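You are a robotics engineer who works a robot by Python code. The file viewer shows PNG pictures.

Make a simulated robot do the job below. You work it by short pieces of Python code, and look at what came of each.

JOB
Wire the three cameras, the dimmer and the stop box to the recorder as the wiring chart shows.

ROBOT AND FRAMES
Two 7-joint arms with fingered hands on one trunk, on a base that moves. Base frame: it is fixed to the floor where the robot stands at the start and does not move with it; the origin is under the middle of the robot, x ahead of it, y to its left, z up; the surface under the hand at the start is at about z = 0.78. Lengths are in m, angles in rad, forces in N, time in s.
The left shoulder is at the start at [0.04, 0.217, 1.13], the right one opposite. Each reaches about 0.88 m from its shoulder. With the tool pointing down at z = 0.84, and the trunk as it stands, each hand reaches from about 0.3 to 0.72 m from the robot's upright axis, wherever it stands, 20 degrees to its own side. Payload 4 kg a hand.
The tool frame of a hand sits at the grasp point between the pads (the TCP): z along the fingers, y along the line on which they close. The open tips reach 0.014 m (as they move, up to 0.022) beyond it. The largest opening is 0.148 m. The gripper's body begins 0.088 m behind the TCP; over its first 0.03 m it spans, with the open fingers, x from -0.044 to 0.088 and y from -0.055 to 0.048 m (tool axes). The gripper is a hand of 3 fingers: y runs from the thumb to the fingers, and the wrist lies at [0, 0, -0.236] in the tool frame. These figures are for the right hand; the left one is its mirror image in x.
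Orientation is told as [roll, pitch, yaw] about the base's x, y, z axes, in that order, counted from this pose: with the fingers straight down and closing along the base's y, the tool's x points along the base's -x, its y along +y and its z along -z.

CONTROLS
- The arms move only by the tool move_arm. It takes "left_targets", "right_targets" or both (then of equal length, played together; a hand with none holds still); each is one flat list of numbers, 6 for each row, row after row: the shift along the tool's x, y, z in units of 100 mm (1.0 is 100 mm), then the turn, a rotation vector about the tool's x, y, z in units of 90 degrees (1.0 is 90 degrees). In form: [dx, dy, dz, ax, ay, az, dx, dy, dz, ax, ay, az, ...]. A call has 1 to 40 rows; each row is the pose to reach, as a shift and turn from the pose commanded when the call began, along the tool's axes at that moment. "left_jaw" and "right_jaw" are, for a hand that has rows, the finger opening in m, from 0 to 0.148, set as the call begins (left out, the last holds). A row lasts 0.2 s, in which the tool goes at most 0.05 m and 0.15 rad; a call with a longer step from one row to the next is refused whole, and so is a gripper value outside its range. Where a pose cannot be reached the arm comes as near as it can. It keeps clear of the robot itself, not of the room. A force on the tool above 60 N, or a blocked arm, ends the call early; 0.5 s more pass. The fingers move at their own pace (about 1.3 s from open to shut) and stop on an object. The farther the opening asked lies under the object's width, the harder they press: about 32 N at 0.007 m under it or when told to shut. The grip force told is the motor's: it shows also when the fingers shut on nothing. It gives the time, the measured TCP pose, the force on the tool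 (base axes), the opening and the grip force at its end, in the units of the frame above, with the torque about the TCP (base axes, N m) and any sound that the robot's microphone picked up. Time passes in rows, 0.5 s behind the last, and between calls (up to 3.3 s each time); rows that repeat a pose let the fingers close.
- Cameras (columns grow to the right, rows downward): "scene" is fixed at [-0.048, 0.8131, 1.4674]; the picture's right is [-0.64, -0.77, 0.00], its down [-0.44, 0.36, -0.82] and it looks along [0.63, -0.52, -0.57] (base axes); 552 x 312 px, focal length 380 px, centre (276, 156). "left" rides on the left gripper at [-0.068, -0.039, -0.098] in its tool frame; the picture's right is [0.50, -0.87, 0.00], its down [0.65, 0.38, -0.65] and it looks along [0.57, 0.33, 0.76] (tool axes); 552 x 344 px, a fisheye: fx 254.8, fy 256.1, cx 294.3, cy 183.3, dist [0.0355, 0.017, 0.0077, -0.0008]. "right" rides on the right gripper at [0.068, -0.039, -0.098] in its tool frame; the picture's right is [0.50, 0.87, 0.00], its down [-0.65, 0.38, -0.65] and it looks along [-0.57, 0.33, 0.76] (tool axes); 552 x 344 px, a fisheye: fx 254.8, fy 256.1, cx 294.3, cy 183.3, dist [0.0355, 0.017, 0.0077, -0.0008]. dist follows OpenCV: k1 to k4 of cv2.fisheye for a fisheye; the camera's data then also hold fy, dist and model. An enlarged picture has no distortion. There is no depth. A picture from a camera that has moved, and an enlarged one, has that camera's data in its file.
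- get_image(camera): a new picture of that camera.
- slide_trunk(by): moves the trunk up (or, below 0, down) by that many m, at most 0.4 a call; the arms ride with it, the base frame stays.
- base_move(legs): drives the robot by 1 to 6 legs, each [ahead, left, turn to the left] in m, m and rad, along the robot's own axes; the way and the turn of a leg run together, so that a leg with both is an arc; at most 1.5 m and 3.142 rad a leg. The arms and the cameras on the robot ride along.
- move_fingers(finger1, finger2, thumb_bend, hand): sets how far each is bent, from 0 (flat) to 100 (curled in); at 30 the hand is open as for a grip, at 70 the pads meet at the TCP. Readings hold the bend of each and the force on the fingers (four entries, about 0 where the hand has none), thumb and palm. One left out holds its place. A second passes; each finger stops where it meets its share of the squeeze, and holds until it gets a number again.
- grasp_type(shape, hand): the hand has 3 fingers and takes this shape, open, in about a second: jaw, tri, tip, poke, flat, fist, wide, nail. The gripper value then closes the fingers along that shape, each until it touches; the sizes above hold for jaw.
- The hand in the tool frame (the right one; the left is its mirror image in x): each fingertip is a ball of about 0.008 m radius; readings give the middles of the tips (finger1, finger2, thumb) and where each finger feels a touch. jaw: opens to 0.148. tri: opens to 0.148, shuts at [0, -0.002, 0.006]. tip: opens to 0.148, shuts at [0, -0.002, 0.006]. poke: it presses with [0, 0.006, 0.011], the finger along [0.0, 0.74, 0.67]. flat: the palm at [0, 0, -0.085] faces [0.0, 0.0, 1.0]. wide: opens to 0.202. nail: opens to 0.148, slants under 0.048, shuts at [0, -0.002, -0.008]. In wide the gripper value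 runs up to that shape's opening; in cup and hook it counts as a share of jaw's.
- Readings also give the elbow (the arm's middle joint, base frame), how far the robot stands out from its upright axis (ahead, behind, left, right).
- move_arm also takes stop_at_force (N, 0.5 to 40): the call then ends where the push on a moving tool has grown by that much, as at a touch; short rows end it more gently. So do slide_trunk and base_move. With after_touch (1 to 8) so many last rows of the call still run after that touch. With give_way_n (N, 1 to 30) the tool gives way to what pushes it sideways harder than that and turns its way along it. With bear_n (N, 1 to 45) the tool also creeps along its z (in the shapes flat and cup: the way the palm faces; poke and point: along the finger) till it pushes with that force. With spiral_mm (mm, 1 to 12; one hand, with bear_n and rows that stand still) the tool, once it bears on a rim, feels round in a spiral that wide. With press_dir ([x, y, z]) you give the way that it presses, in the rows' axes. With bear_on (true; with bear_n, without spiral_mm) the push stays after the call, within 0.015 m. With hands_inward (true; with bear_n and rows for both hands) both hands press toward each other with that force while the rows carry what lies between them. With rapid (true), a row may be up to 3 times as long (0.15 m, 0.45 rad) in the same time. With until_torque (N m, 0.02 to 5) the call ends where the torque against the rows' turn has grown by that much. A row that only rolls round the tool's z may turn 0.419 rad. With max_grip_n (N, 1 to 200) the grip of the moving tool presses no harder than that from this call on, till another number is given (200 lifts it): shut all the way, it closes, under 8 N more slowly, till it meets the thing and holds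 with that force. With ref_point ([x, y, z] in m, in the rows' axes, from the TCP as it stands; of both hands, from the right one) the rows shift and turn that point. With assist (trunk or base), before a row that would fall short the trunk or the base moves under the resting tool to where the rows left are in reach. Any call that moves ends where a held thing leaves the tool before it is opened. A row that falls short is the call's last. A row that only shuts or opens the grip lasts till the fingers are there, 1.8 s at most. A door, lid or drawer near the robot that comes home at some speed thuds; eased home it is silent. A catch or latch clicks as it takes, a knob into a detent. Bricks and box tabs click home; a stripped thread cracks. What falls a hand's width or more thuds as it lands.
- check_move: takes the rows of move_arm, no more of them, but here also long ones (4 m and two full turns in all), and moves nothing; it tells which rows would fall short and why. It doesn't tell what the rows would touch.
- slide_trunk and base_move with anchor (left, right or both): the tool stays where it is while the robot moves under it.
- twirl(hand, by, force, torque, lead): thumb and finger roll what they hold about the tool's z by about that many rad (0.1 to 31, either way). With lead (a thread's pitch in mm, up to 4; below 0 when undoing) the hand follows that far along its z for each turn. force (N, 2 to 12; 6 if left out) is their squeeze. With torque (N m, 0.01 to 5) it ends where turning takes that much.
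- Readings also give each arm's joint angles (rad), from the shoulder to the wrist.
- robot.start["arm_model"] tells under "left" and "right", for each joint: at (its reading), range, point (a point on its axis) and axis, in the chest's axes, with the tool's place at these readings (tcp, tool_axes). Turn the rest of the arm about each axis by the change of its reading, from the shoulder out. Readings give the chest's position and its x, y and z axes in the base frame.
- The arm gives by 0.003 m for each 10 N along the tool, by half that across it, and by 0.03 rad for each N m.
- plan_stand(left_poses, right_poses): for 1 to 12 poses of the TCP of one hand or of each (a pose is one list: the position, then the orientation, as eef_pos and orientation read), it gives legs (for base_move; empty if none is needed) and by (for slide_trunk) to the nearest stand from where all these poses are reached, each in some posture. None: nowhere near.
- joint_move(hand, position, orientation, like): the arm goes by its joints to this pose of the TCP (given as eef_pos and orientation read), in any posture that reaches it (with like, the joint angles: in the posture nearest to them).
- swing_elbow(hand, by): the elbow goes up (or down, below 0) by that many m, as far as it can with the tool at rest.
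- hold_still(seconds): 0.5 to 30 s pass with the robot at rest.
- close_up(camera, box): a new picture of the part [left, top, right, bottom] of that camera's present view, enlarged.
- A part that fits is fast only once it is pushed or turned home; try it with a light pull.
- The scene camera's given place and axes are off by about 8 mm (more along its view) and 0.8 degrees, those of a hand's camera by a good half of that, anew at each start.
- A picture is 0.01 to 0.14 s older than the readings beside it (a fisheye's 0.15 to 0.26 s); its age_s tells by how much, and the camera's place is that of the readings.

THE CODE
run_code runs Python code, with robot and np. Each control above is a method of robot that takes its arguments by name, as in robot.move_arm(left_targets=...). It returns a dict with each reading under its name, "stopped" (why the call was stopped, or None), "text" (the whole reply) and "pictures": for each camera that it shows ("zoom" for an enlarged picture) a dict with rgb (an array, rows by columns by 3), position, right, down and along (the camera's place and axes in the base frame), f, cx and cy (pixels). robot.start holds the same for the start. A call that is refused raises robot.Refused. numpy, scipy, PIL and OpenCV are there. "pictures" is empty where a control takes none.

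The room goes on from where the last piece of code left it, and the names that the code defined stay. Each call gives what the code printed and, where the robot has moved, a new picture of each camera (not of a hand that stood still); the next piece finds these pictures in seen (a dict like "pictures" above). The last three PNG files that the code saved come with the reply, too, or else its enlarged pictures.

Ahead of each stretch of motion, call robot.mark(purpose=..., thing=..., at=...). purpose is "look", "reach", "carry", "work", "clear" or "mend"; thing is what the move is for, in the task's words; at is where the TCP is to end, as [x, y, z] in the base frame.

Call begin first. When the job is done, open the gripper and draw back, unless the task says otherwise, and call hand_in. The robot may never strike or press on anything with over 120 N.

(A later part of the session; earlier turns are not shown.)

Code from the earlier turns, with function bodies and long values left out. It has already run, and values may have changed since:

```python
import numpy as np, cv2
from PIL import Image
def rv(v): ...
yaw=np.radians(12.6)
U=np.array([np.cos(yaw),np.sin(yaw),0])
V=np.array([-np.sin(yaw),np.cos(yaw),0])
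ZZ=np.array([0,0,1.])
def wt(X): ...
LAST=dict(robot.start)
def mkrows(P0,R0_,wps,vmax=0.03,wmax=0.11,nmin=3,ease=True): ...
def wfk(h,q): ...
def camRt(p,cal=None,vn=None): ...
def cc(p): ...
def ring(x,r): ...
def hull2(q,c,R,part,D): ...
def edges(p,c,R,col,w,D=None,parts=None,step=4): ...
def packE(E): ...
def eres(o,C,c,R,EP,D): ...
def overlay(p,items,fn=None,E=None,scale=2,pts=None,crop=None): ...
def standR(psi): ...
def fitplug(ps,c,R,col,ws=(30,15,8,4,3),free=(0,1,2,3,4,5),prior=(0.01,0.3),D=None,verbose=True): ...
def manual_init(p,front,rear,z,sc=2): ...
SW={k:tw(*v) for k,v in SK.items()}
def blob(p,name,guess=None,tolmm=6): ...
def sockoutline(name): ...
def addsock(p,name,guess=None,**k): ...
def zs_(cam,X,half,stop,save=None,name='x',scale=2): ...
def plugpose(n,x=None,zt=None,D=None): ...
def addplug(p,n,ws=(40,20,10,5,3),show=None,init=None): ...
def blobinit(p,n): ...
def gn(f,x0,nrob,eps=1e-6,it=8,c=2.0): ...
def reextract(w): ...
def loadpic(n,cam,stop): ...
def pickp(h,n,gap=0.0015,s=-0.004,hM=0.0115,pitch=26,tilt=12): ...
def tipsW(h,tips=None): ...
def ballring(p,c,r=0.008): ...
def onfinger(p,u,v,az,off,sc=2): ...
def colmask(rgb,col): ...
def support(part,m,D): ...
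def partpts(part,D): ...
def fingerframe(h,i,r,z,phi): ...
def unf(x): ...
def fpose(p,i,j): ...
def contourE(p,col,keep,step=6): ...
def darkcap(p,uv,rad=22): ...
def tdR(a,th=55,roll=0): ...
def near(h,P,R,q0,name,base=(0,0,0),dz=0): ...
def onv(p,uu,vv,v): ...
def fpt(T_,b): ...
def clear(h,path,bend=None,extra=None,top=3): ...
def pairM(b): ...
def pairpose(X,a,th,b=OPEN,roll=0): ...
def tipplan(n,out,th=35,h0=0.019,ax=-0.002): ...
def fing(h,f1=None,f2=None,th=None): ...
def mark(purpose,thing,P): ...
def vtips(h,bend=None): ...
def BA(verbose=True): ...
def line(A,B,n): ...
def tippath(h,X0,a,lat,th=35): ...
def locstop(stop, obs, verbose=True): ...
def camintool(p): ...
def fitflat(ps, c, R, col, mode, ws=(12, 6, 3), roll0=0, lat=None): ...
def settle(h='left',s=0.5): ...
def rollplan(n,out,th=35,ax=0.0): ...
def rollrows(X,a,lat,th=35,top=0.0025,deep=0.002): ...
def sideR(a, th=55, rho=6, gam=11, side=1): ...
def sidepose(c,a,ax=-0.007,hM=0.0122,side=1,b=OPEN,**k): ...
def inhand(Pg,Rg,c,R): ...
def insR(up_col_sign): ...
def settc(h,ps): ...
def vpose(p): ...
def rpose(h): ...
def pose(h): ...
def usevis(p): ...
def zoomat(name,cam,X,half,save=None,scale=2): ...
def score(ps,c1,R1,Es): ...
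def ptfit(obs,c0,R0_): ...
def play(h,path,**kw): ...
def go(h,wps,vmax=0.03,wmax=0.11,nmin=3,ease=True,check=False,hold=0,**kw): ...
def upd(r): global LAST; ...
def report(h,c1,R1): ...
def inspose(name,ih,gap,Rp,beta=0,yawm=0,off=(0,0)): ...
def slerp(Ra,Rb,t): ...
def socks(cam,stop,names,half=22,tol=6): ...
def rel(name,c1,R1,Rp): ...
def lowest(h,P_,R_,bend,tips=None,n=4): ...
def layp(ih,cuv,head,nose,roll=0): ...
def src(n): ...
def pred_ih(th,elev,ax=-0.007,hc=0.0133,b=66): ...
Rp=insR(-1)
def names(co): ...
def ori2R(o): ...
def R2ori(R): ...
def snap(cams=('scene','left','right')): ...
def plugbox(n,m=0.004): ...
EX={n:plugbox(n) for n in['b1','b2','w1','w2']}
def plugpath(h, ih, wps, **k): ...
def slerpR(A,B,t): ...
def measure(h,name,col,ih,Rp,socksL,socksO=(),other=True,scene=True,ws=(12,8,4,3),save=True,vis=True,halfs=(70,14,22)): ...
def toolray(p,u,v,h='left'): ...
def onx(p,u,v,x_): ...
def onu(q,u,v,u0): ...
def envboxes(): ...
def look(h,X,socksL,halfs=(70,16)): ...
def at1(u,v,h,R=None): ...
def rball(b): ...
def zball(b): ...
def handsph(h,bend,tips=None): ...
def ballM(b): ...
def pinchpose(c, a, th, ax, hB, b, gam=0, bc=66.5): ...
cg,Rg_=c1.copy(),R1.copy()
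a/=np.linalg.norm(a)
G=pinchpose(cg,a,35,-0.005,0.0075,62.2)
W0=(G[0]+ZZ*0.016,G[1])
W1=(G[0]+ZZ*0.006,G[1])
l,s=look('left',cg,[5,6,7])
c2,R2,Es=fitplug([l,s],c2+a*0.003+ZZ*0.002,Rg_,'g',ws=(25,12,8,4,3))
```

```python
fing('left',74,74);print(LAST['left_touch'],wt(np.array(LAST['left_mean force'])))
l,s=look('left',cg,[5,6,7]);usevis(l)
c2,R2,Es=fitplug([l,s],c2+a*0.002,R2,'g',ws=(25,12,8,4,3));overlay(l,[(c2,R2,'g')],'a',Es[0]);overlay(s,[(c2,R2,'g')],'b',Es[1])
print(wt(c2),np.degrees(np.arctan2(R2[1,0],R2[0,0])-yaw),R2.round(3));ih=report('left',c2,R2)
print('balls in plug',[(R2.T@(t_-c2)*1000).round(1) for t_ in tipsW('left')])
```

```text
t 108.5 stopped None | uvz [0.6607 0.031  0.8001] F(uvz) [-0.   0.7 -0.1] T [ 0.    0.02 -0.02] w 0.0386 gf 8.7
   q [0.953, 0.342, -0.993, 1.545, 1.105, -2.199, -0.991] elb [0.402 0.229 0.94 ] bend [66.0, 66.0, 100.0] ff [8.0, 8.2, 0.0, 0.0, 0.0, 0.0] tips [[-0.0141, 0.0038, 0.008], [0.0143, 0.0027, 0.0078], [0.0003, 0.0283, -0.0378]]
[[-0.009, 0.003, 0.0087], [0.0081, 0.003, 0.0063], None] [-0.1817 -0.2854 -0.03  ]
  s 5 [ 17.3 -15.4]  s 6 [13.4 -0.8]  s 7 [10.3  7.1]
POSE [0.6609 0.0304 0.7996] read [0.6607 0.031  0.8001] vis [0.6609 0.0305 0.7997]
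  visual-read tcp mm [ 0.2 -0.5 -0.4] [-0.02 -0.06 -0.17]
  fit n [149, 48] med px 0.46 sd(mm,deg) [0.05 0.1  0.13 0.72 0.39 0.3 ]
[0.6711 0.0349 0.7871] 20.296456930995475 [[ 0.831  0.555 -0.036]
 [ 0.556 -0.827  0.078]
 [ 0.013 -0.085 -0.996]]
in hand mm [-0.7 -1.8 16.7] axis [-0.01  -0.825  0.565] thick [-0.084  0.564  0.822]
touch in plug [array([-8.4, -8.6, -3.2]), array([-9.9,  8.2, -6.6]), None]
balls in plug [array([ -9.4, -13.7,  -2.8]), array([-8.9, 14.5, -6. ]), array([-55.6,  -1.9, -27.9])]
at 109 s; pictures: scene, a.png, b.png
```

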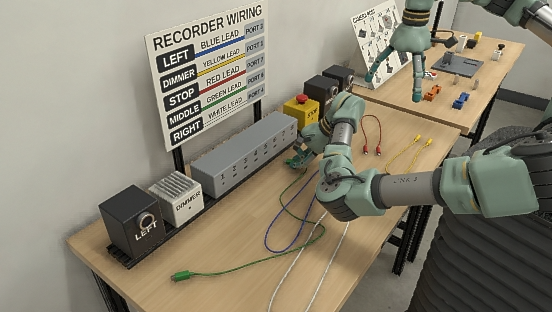

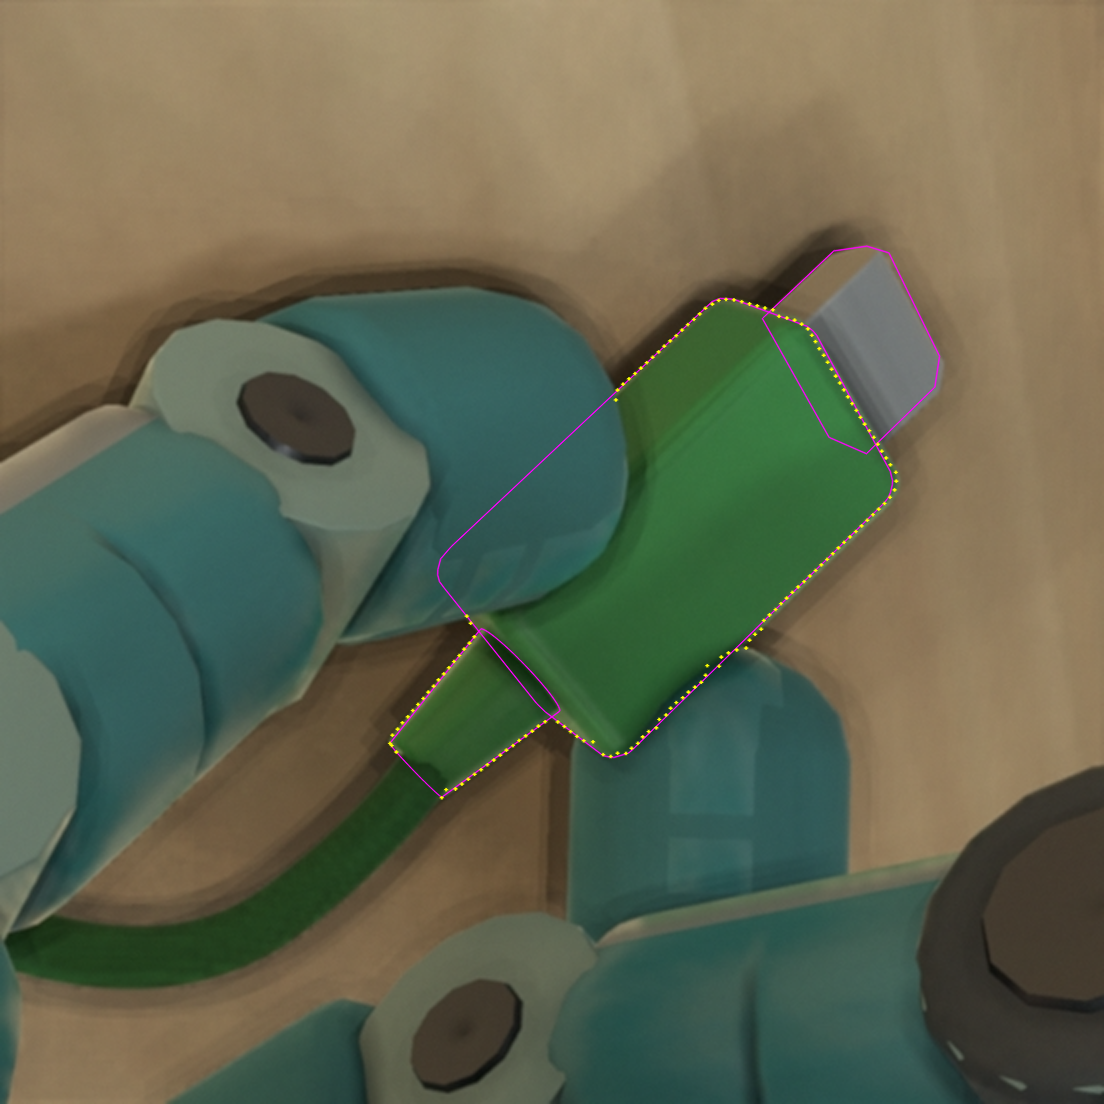

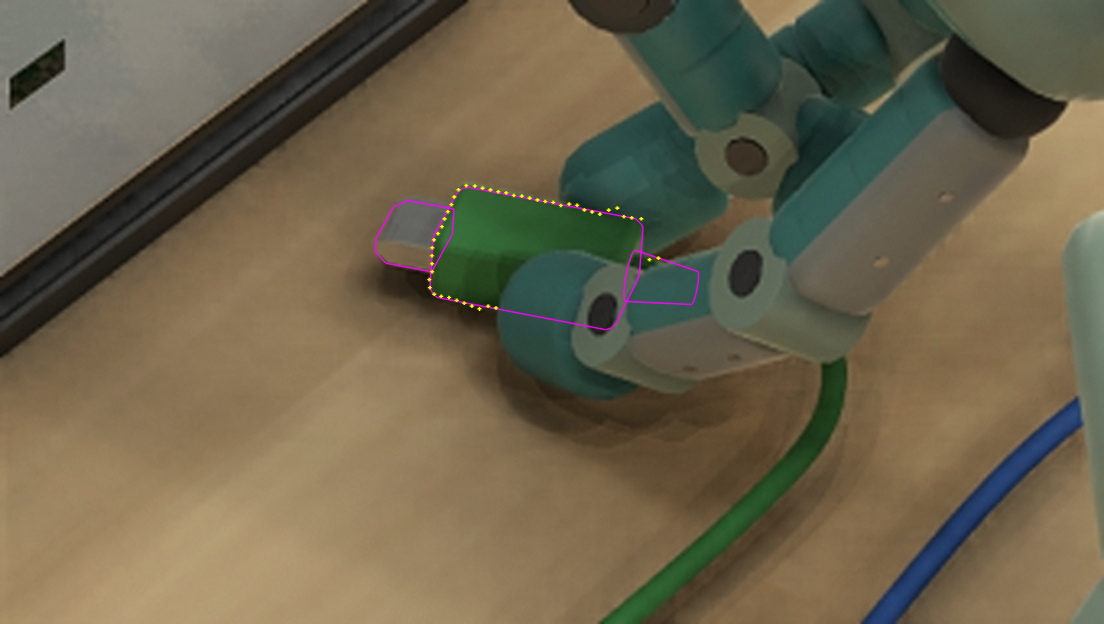

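```python
BND=[66,66,100]
J=inspose(6,ih,-0.0094-0.006,Rp,0);clear('left',[J],BND,EX,4);near('left',*J,LAST['left_joint angles'],'ins')
I=inspose(6,ih,0.004,Rp,0)
P0,R0_=pose('left')
wps=[(P0+ZZ*0.015+U*0.001,slerpR(R0_,I[1],0.15)),(I[0]-U*0.006-ZZ*0.004,slerpR(R0_,I[1],0.9)),I]
path=mkrows(P0,R0_,wps,vmax=0.014,wmax=0.08);clear('left',path,BND,EX,3)
mark('carry','green lead plug to port 6',I[0])
play('left',path+[path[-1]]);print(LAST['left_touch'])
ih,c3,R3,e,ps=measure('left',6,'g',ih,Rp,[5,6,7,8],[3,4,7,8],other=False,ws=(20,12,8,4,3))
```

```text
clearance mm: [('rec', np.float64(14.5), 'f1ball', 0), ('rail', np.float64(34.7), 'f1tip', 0), ('table', np.float64(47.8), 'f1tip', 0), ('b1', np.float64(84.6), 'f2pip', 0)]
ins left [ 1.    0.5  -0.89  1.56  1.14 -1.8  -1.59] elb [0.41 0.29 0.97] m 0.90
   clearance mm: [('table', np.float64(8.0), 'f1tip', 0), ('b1', np.float64(25.4), 'thball', 0), ('rec', np.float64(33.7), 'thpip', 5)]
t 110.4 stopped None | uvz [0.6808 0.0516 0.847 ] F(uvz) [-0.3  0.1  0.1] T [-0.03 -0.    0.01] w 0.0388 gf 8.0
   q [0.99, 0.545, -0.918, 1.677, 1.187, -1.873, -1.485] elb [0.403 0.301 0.97 ] bend [66.0, 66.0, 100.0] ff [8.2, 8.2, 0.0, 0.1, 0.0, 0.0] tips [[-0.0141, 0.0038, 0.008], [0.0143, 0.0027, 0.0078], [0.0003, 0.0283, -0.0378]]
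   > left joints allow a turn about the tool's z of: [1.571, -4.712]
   err mm(uvz) [-0.5 -0.7 -0.3] deg [-0.18 -0.01 -0.38] rows 7
[[-0.0092, 0.0035, 0.0083], [0.0084, 0.0023, 0.0071], None]
  s 5 [ -4.2 -11.6]  s 6 [-3.  -9.4]  s 7 [-1.6 -7.4]  s 8 None
POSE [0.6814 0.0517 0.8468] read [0.6808 0.0515 0.847 ] vis [0.681  0.0526 0.8468]
  visual-read tcp mm [ 0.2  1.1 -0.2] [ 0.09 -0.01  0.07]
  fit n [145, 46] med px 0.39 sd(mm,deg) [0.05 0.1  0.11 0.7  0.35 0.3 ]
in hand mm [ 0.1 -1.3 17.1] axis [-0.006 -0.827  0.562] thick [-0.096  0.56   0.823]
touch in plug [array([-8.9, -9.7, -3.7]), array([-8.7,  7.6, -7. ]), None]
tip - socket (u,v,z) mm [-4.68 -0.05 -0.47]  roll/pitch/yaw deg [ 0.6 -0.2 -0.1]
at 110 s; pictures: scene, left, a.png, b.png
```

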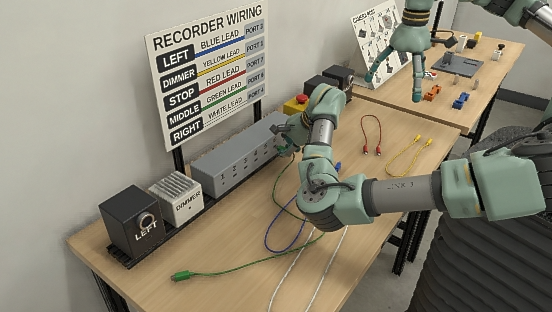

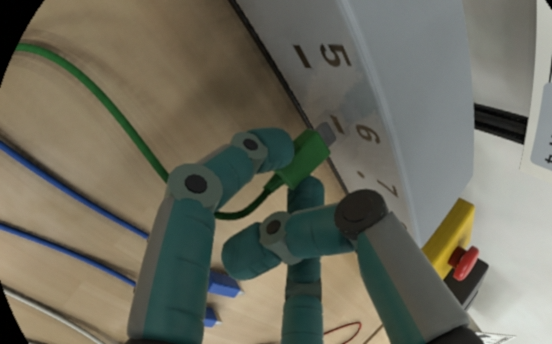

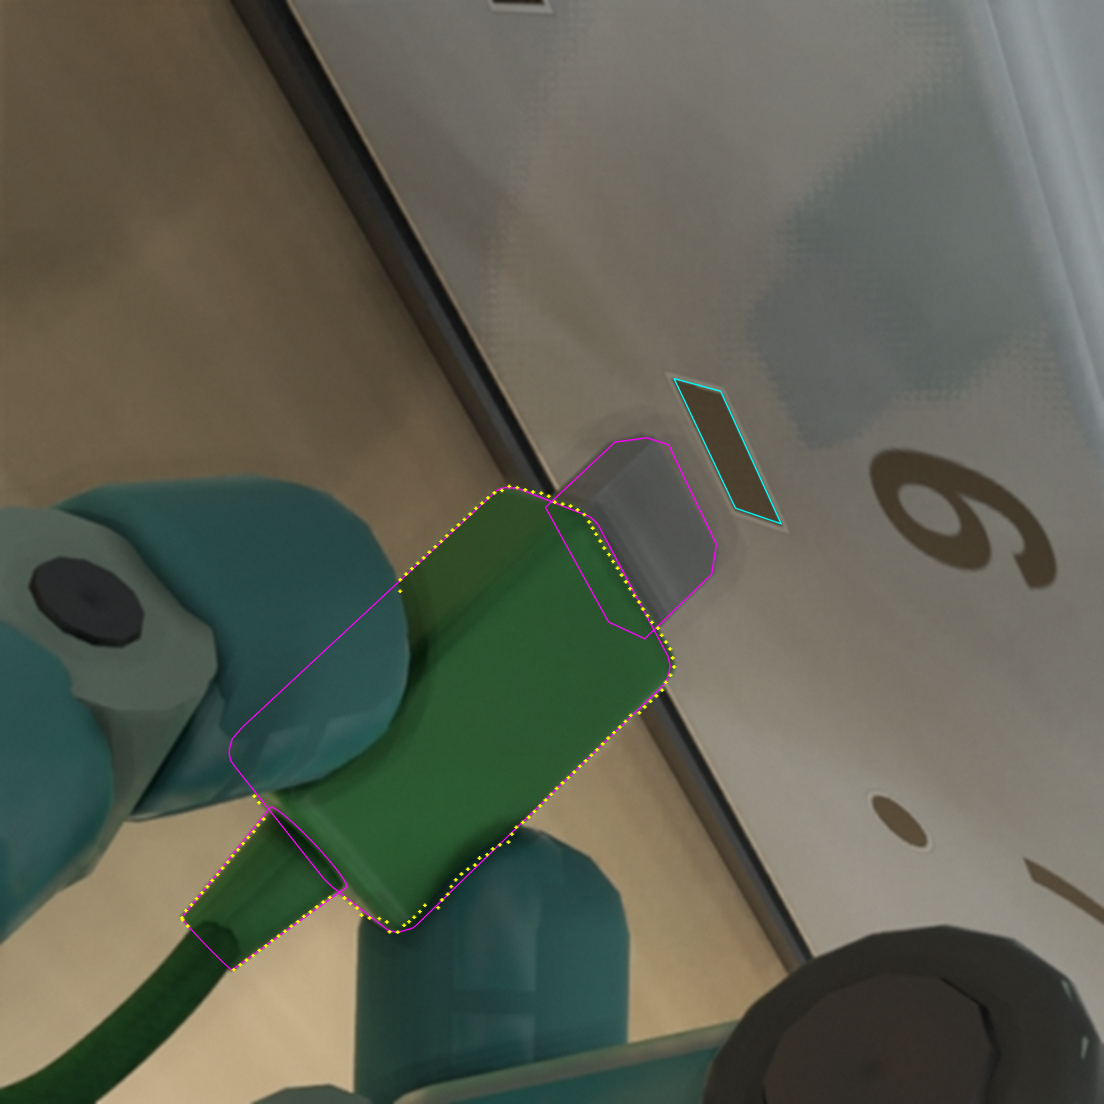

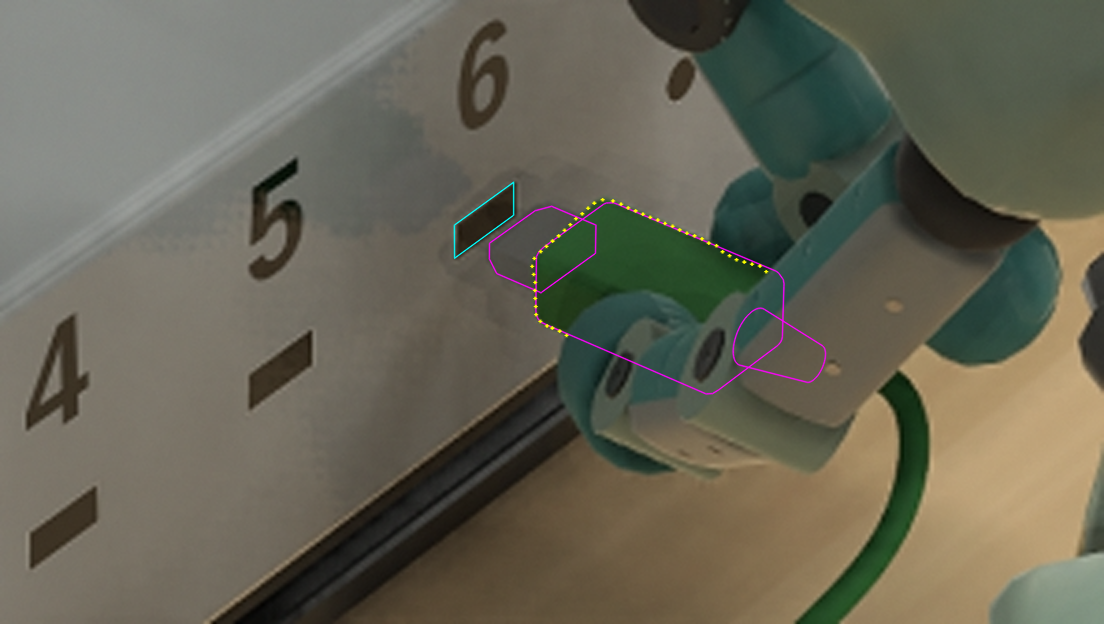

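```python
I=inspose(6,ih,0.002,Rp,0);J=inspose(6,ih,-0.007,Rp,0)
mark('work','green lead plug into port 6',J[0])
r=play('left',[I]+line(I,J,5)+[J]*2);print(LAST['left_touch'],'mean F',wt(np.array(LAST['left_mean force'])))
ih2,c3,R3,e,ps=measure('left',6,'g',ih,Rp,[5,7],[],other=False,ws=(30,20,12,8,4,3),vis=False)
```

```text
t 112.5 stopped None | uvz [0.689  0.0524 0.8483] F(uvz) [-7.6  1.9  0.7] T [-0.01  0.08  0.  ] w 0.0379 gf 9.4
   q [1.002, 0.536, -0.911, 1.628, 1.187, -1.834, -1.531] elb [0.405 0.297 0.97 ] bend [65.0, 66.0, 100.0] ff [9.8, 8.7, 0.0, 0.0, 0.0, 0.1] tips [[-0.0136, 0.007, 0.0079], [0.0149, 0.0056, 0.0085], [0.0003, 0.0283, -0.0378]]
   > left joints allow a turn about the tool's z of: [1.571, -4.887]
   err mm(uvz) [-3.5  0.8  0.7] deg [-0.17  0.14  0.31] rows 8
[[-0.0085, 0.0067, 0.0084], [0.0069, 0.0052, 0.0076], None] mean F [-7.3116  0.9449  0.53  ]
  s 5 [-2.9 12.2]  s 7 None
  fit n [79, 32] med px 1.04 sd(mm,deg) [0.22 0.16 0.08 0.45 0.27 0.32]
in hand mm [-7.2 -0.9  3.8] axis [ 0.345 -0.336  0.876] thick [-0.643  0.596  0.482]
touch in plug [array([1. , 4.7, 7.6]), array([ 6.1, 14.1, -3.6]), None]
tip - socket (u,v,z) mm [-6.38 -1.37 -2.24]  roll/pitch/yaw deg [ 30.2  23.4 -32.7]
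at 112 s; pictures: scene, left, a.png, b.png
```

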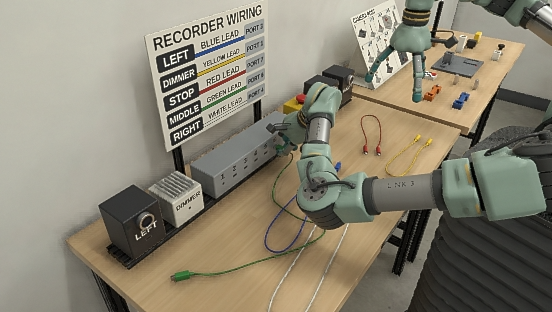

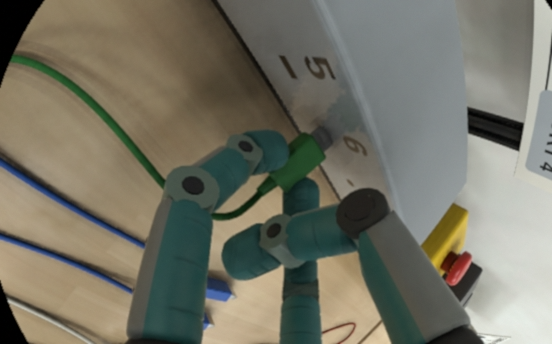

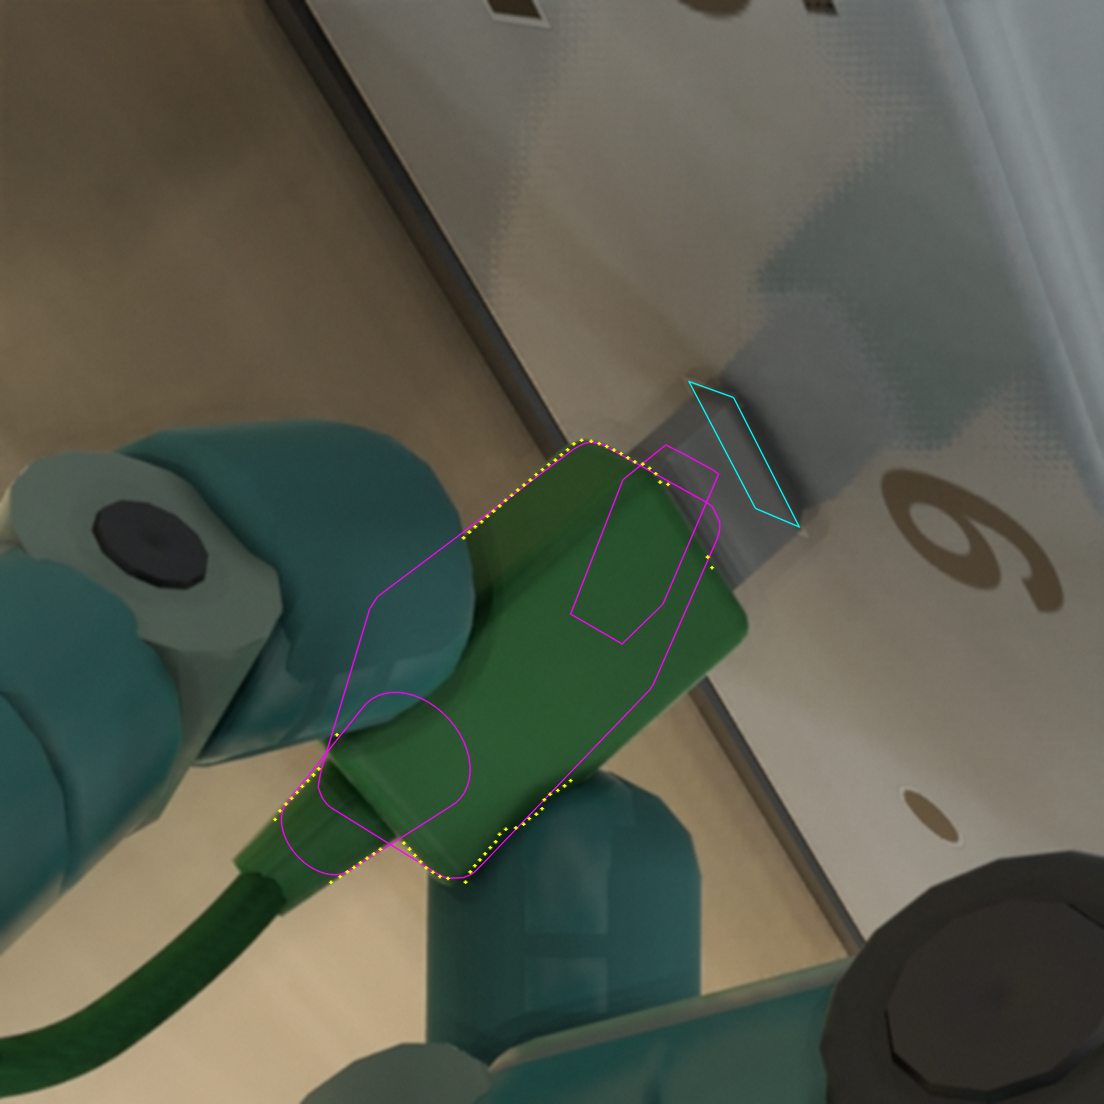

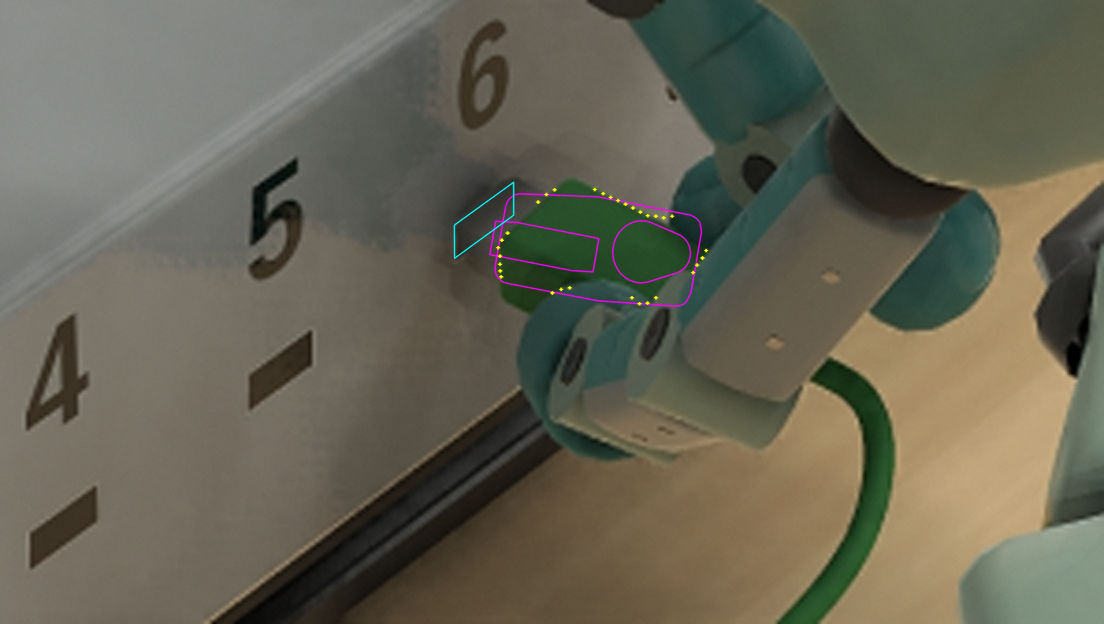

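```python
def atsock(name,depth,Rp): return SW[name]+U*(depth-0.0244),Rp.copy()
def refit(ps,name,col,depth,Rp,ws=(12,8,4,3),save=True,prior=(0.003,0.08)):
    c_,R_=atsock(name,depth,Rp);c3,R3,Es=fitplug(ps,c_,R_,col,ws=ws,prior=prior)
    if save:
        for p,E,f in zip(ps,Es,'abc'): overlay(p,[(c3,R3,col)],f,E,pts=[sockoutline(name)])
    return c3,R3,rel(name,c3,R3,Rp)
c3,R3,e=refit(ps,6,'g',0.001,Rp)
zz=zs_('left',SW[6],22,ps[0]['stop'],name='z');im=zz['rgb'].astype(float);im=np.clip((im-20)*2.2,0,255).astype(np.uint8);Image.fromarray(im).resize((1104,1104),Image.LANCZOS).save('c.png')
print('vis',wt(vpose(ps[0])[0]))
```

```text
fit n [149, 43] med px 0.54 sd(mm,deg) [0.04 0.11 0.13 0.78 0.42 0.34]
tip - socket (u,v,z) mm [1.02 0.42 1.97]  roll/pitch/yaw deg [-0.  -6.3  1.3]
vis [0.6899 0.0529 0.8482]
at 112 s; pictures: a.png, b.png, c.png
```

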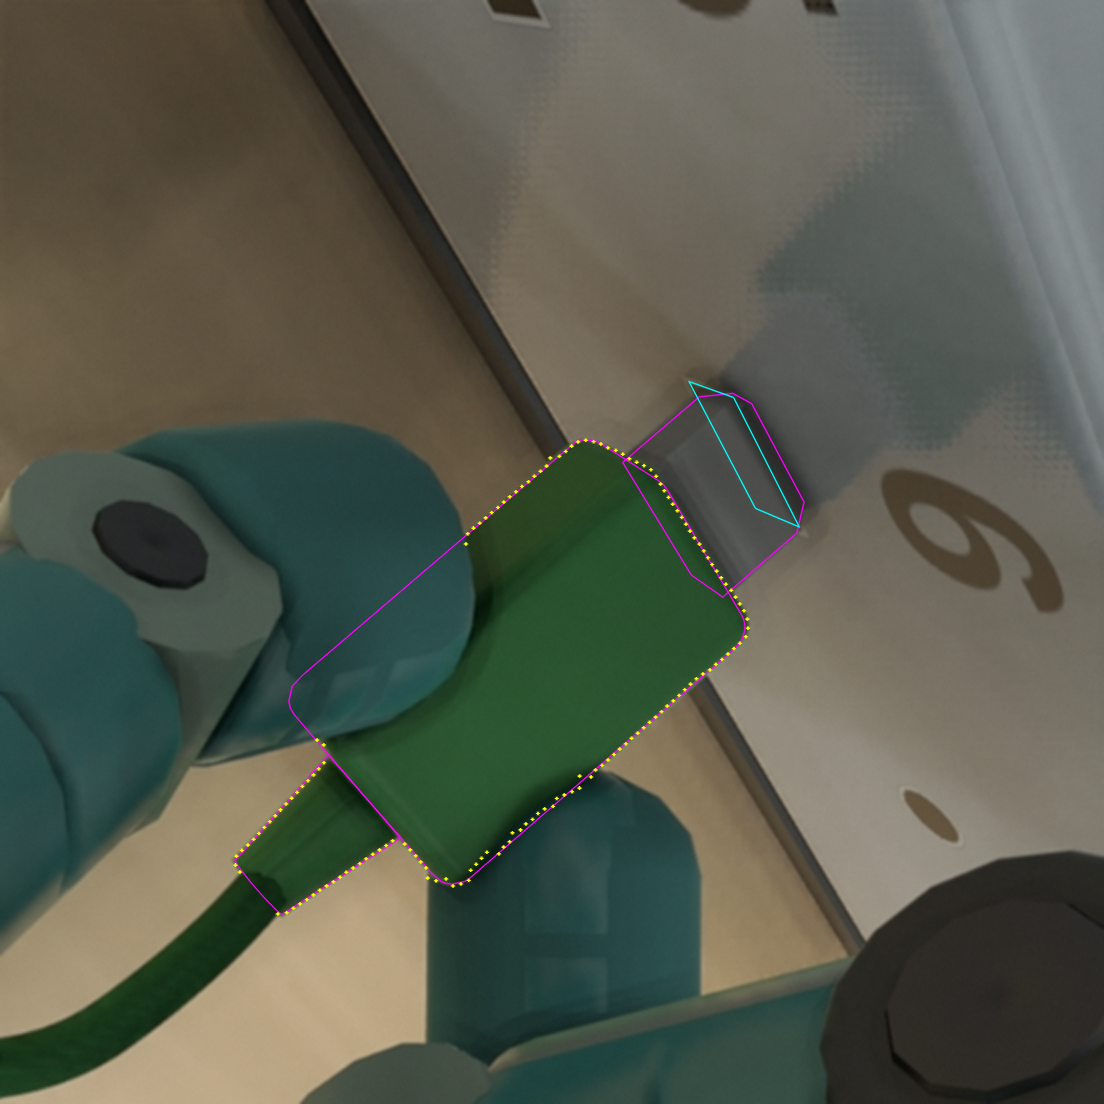

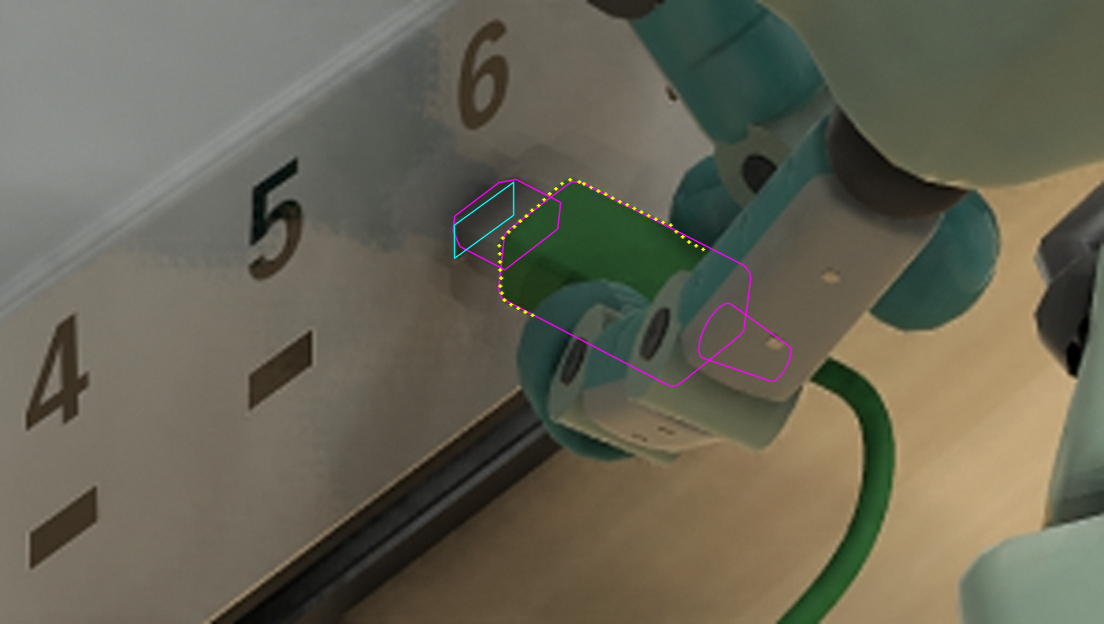

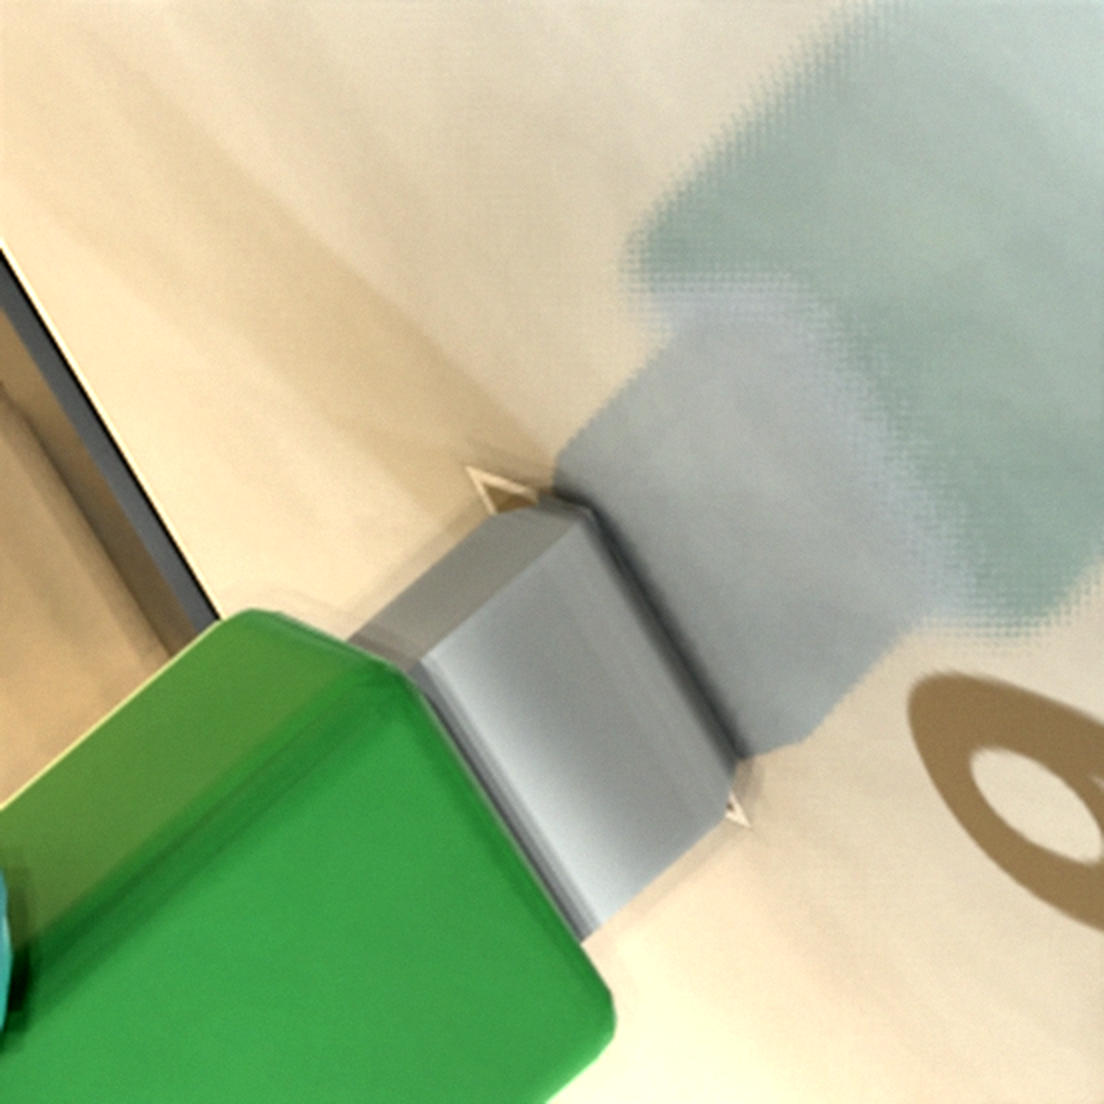

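```python
P0,R0_=pose('left');K=(P0-U*0.0055,R0_)
r=play('left',line((P0,R0_),K,3)+[K]*2);print(LAST['left_touch'],'mean F',wt(np.array(LAST['left_mean force'])))
l,s=look('left',SW[6]-U*0.018,[5,7],halfs=(70,14));ps=[l,s]
c3,R3,e=refit(ps,6,'g',0.0005,Rp)
def enh(p,fn,g=2.2,o=20):
    im=np.clip((p['rgb'].astype(float)-o)*g,0,255).astype(np.uint8);q=dict(p);q['rgb']=im;return q
zz=zs_('left',SW[6],22,l['stop'],name='z');overlay(enh(zz,'c'),[(c3,R3,'g')],'c',pts=[sockoutline(6)]);
```

```text
t 113.7 stopped None | uvz [0.6885 0.0516 0.8491] F(uvz) [-1.5 -0.7 -0.2] T [ 0.01 -0.   -0.03] w 0.0387 gf 8.5
   q [0.997, 0.539, -0.913, 1.644, 1.183, -1.843, -1.515] elb [0.404 0.297 0.968] bend [65.0, 66.0, 100.0] ff [8.1, 7.9, 0.1, 0.0, 0.1, 0.1] tips [[-0.0142, 0.0053, 0.0079], [0.0142, 0.0049, 0.0069], [0.0006, 0.0291, -0.038]]
   > left joints allow a turn about the tool's z of: [1.571, -4.712]
   err mm(uvz) [ 5.  -0.9  0.8] deg [ 0.31  0.01 -0.29] rows 5
[[-0.0088, 0.0042, 0.0078], [0.0092, 0.0055, 0.007], None] mean F [-0.9689  0.1196  0.2   ]
  s 5 [6.8 9.7]  s 7 None
POSE [0.6872 0.0528 0.8473] read [0.6885 0.0516 0.8491] vis [0.6889 0.0518 0.8471]
  fit n [147, 46] med px 0.60 sd(mm,deg) [0.07 0.13 0.18 0.78 0.59 0.41]
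tip - socket (u,v,z) mm [ 1.84 -1.07 -0.75]  roll/pitch/yaw deg [-1.6 -1.9  1.1]
at 114 s; pictures: scene, a.png, b.png, c.png
```

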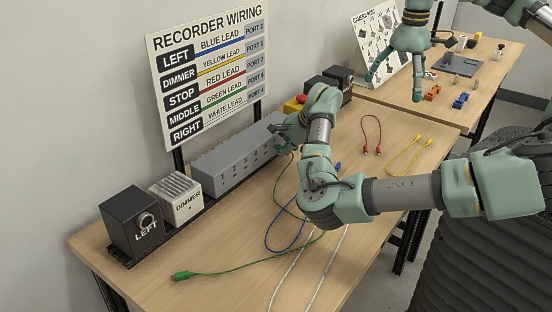

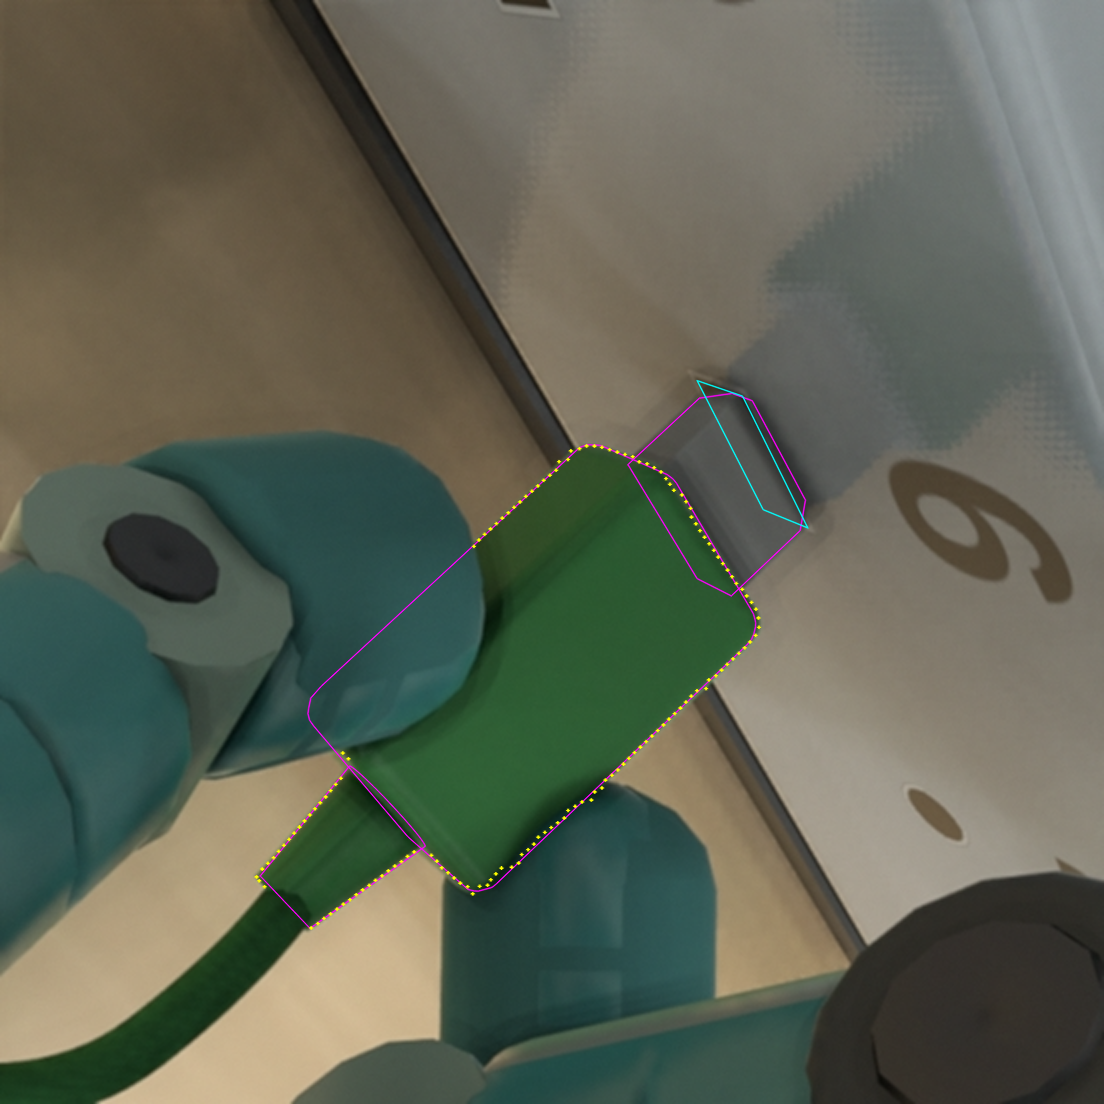

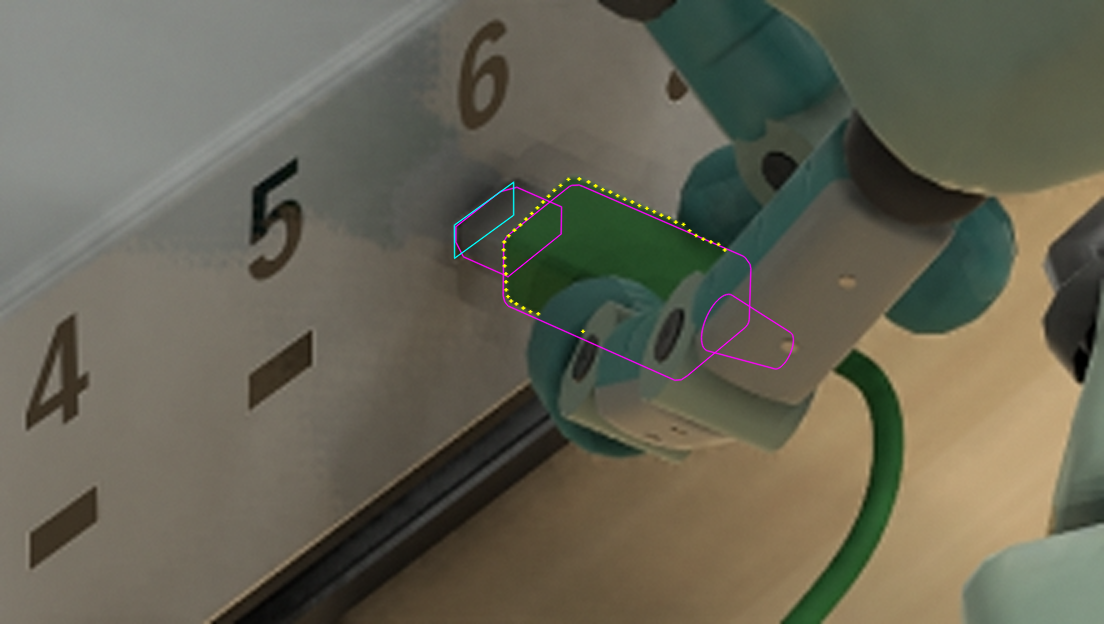

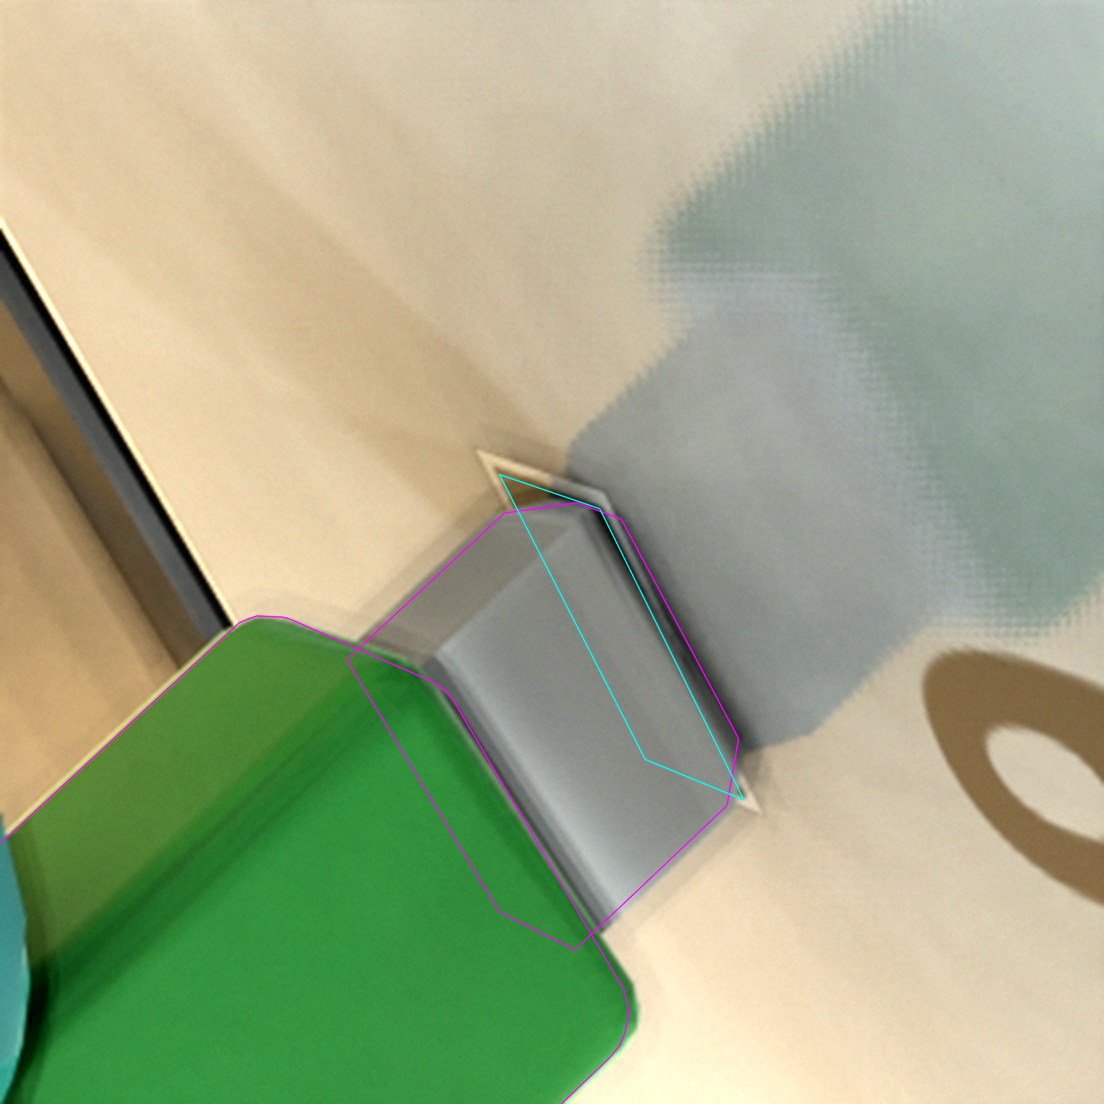

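```python
P0,R0_=pose('left');K=(P0+U*0.010+ZZ*0.0016-V*0.0003,R0_)
mark('work','green lead plug into port 6',K[0])
r=play('left',line((P0,R0_),K,6)+[K]*2);print(LAST['left_touch'],'mean F',wt(np.array(LAST['left_mean force'])))
l,s=look('left',SW[6]-U*0.018,[5,7],halfs=(70,14));ps=[l,s]
overlay(l,[],'a',pts=[sockoutline(6)]);overlay(s,[],'b',pts=[sockoutline(6)]);
```

```text
t 115.7 stopped None | uvz [0.6955 0.0523 0.8508] F(uvz) [-5.1  0.4 -0.8] T [-0.02  0.07 -0.02] w 0.038 gf 8.9
   q [1.011, 0.532, -0.909, 1.606, 1.183, -1.822, -1.548] elb [0.407 0.294 0.97 ] bend [65.0, 66.0, 100.0] ff [8.5, 8.1, 0.0, 0.1, 0.1, 0.0] tips [[-0.0139, 0.0067, 0.0077], [0.014, 0.0063, 0.0066], [0.0006, 0.0291, -0.038]]
   > left joints allow a turn about the tool's z of: [1.571, -4.887]
   err mm(uvz) [-3.   1.   0.1] deg [-0.13  0.02  0.13] rows 8
[[-0.0085, 0.0069, 0.0081], [0.0075, 0.006, 0.0085], None] mean F [-5.0385  0.3464  0.28  ]
  s 5 [-14.6  23.9]  s 7 None
POSE [0.6972 0.0527 0.8489] read [0.6954 0.0525 0.8508] vis [0.6962 0.0527 0.8488]
at 116 s; pictures: scene, left, a.png, b.png
```

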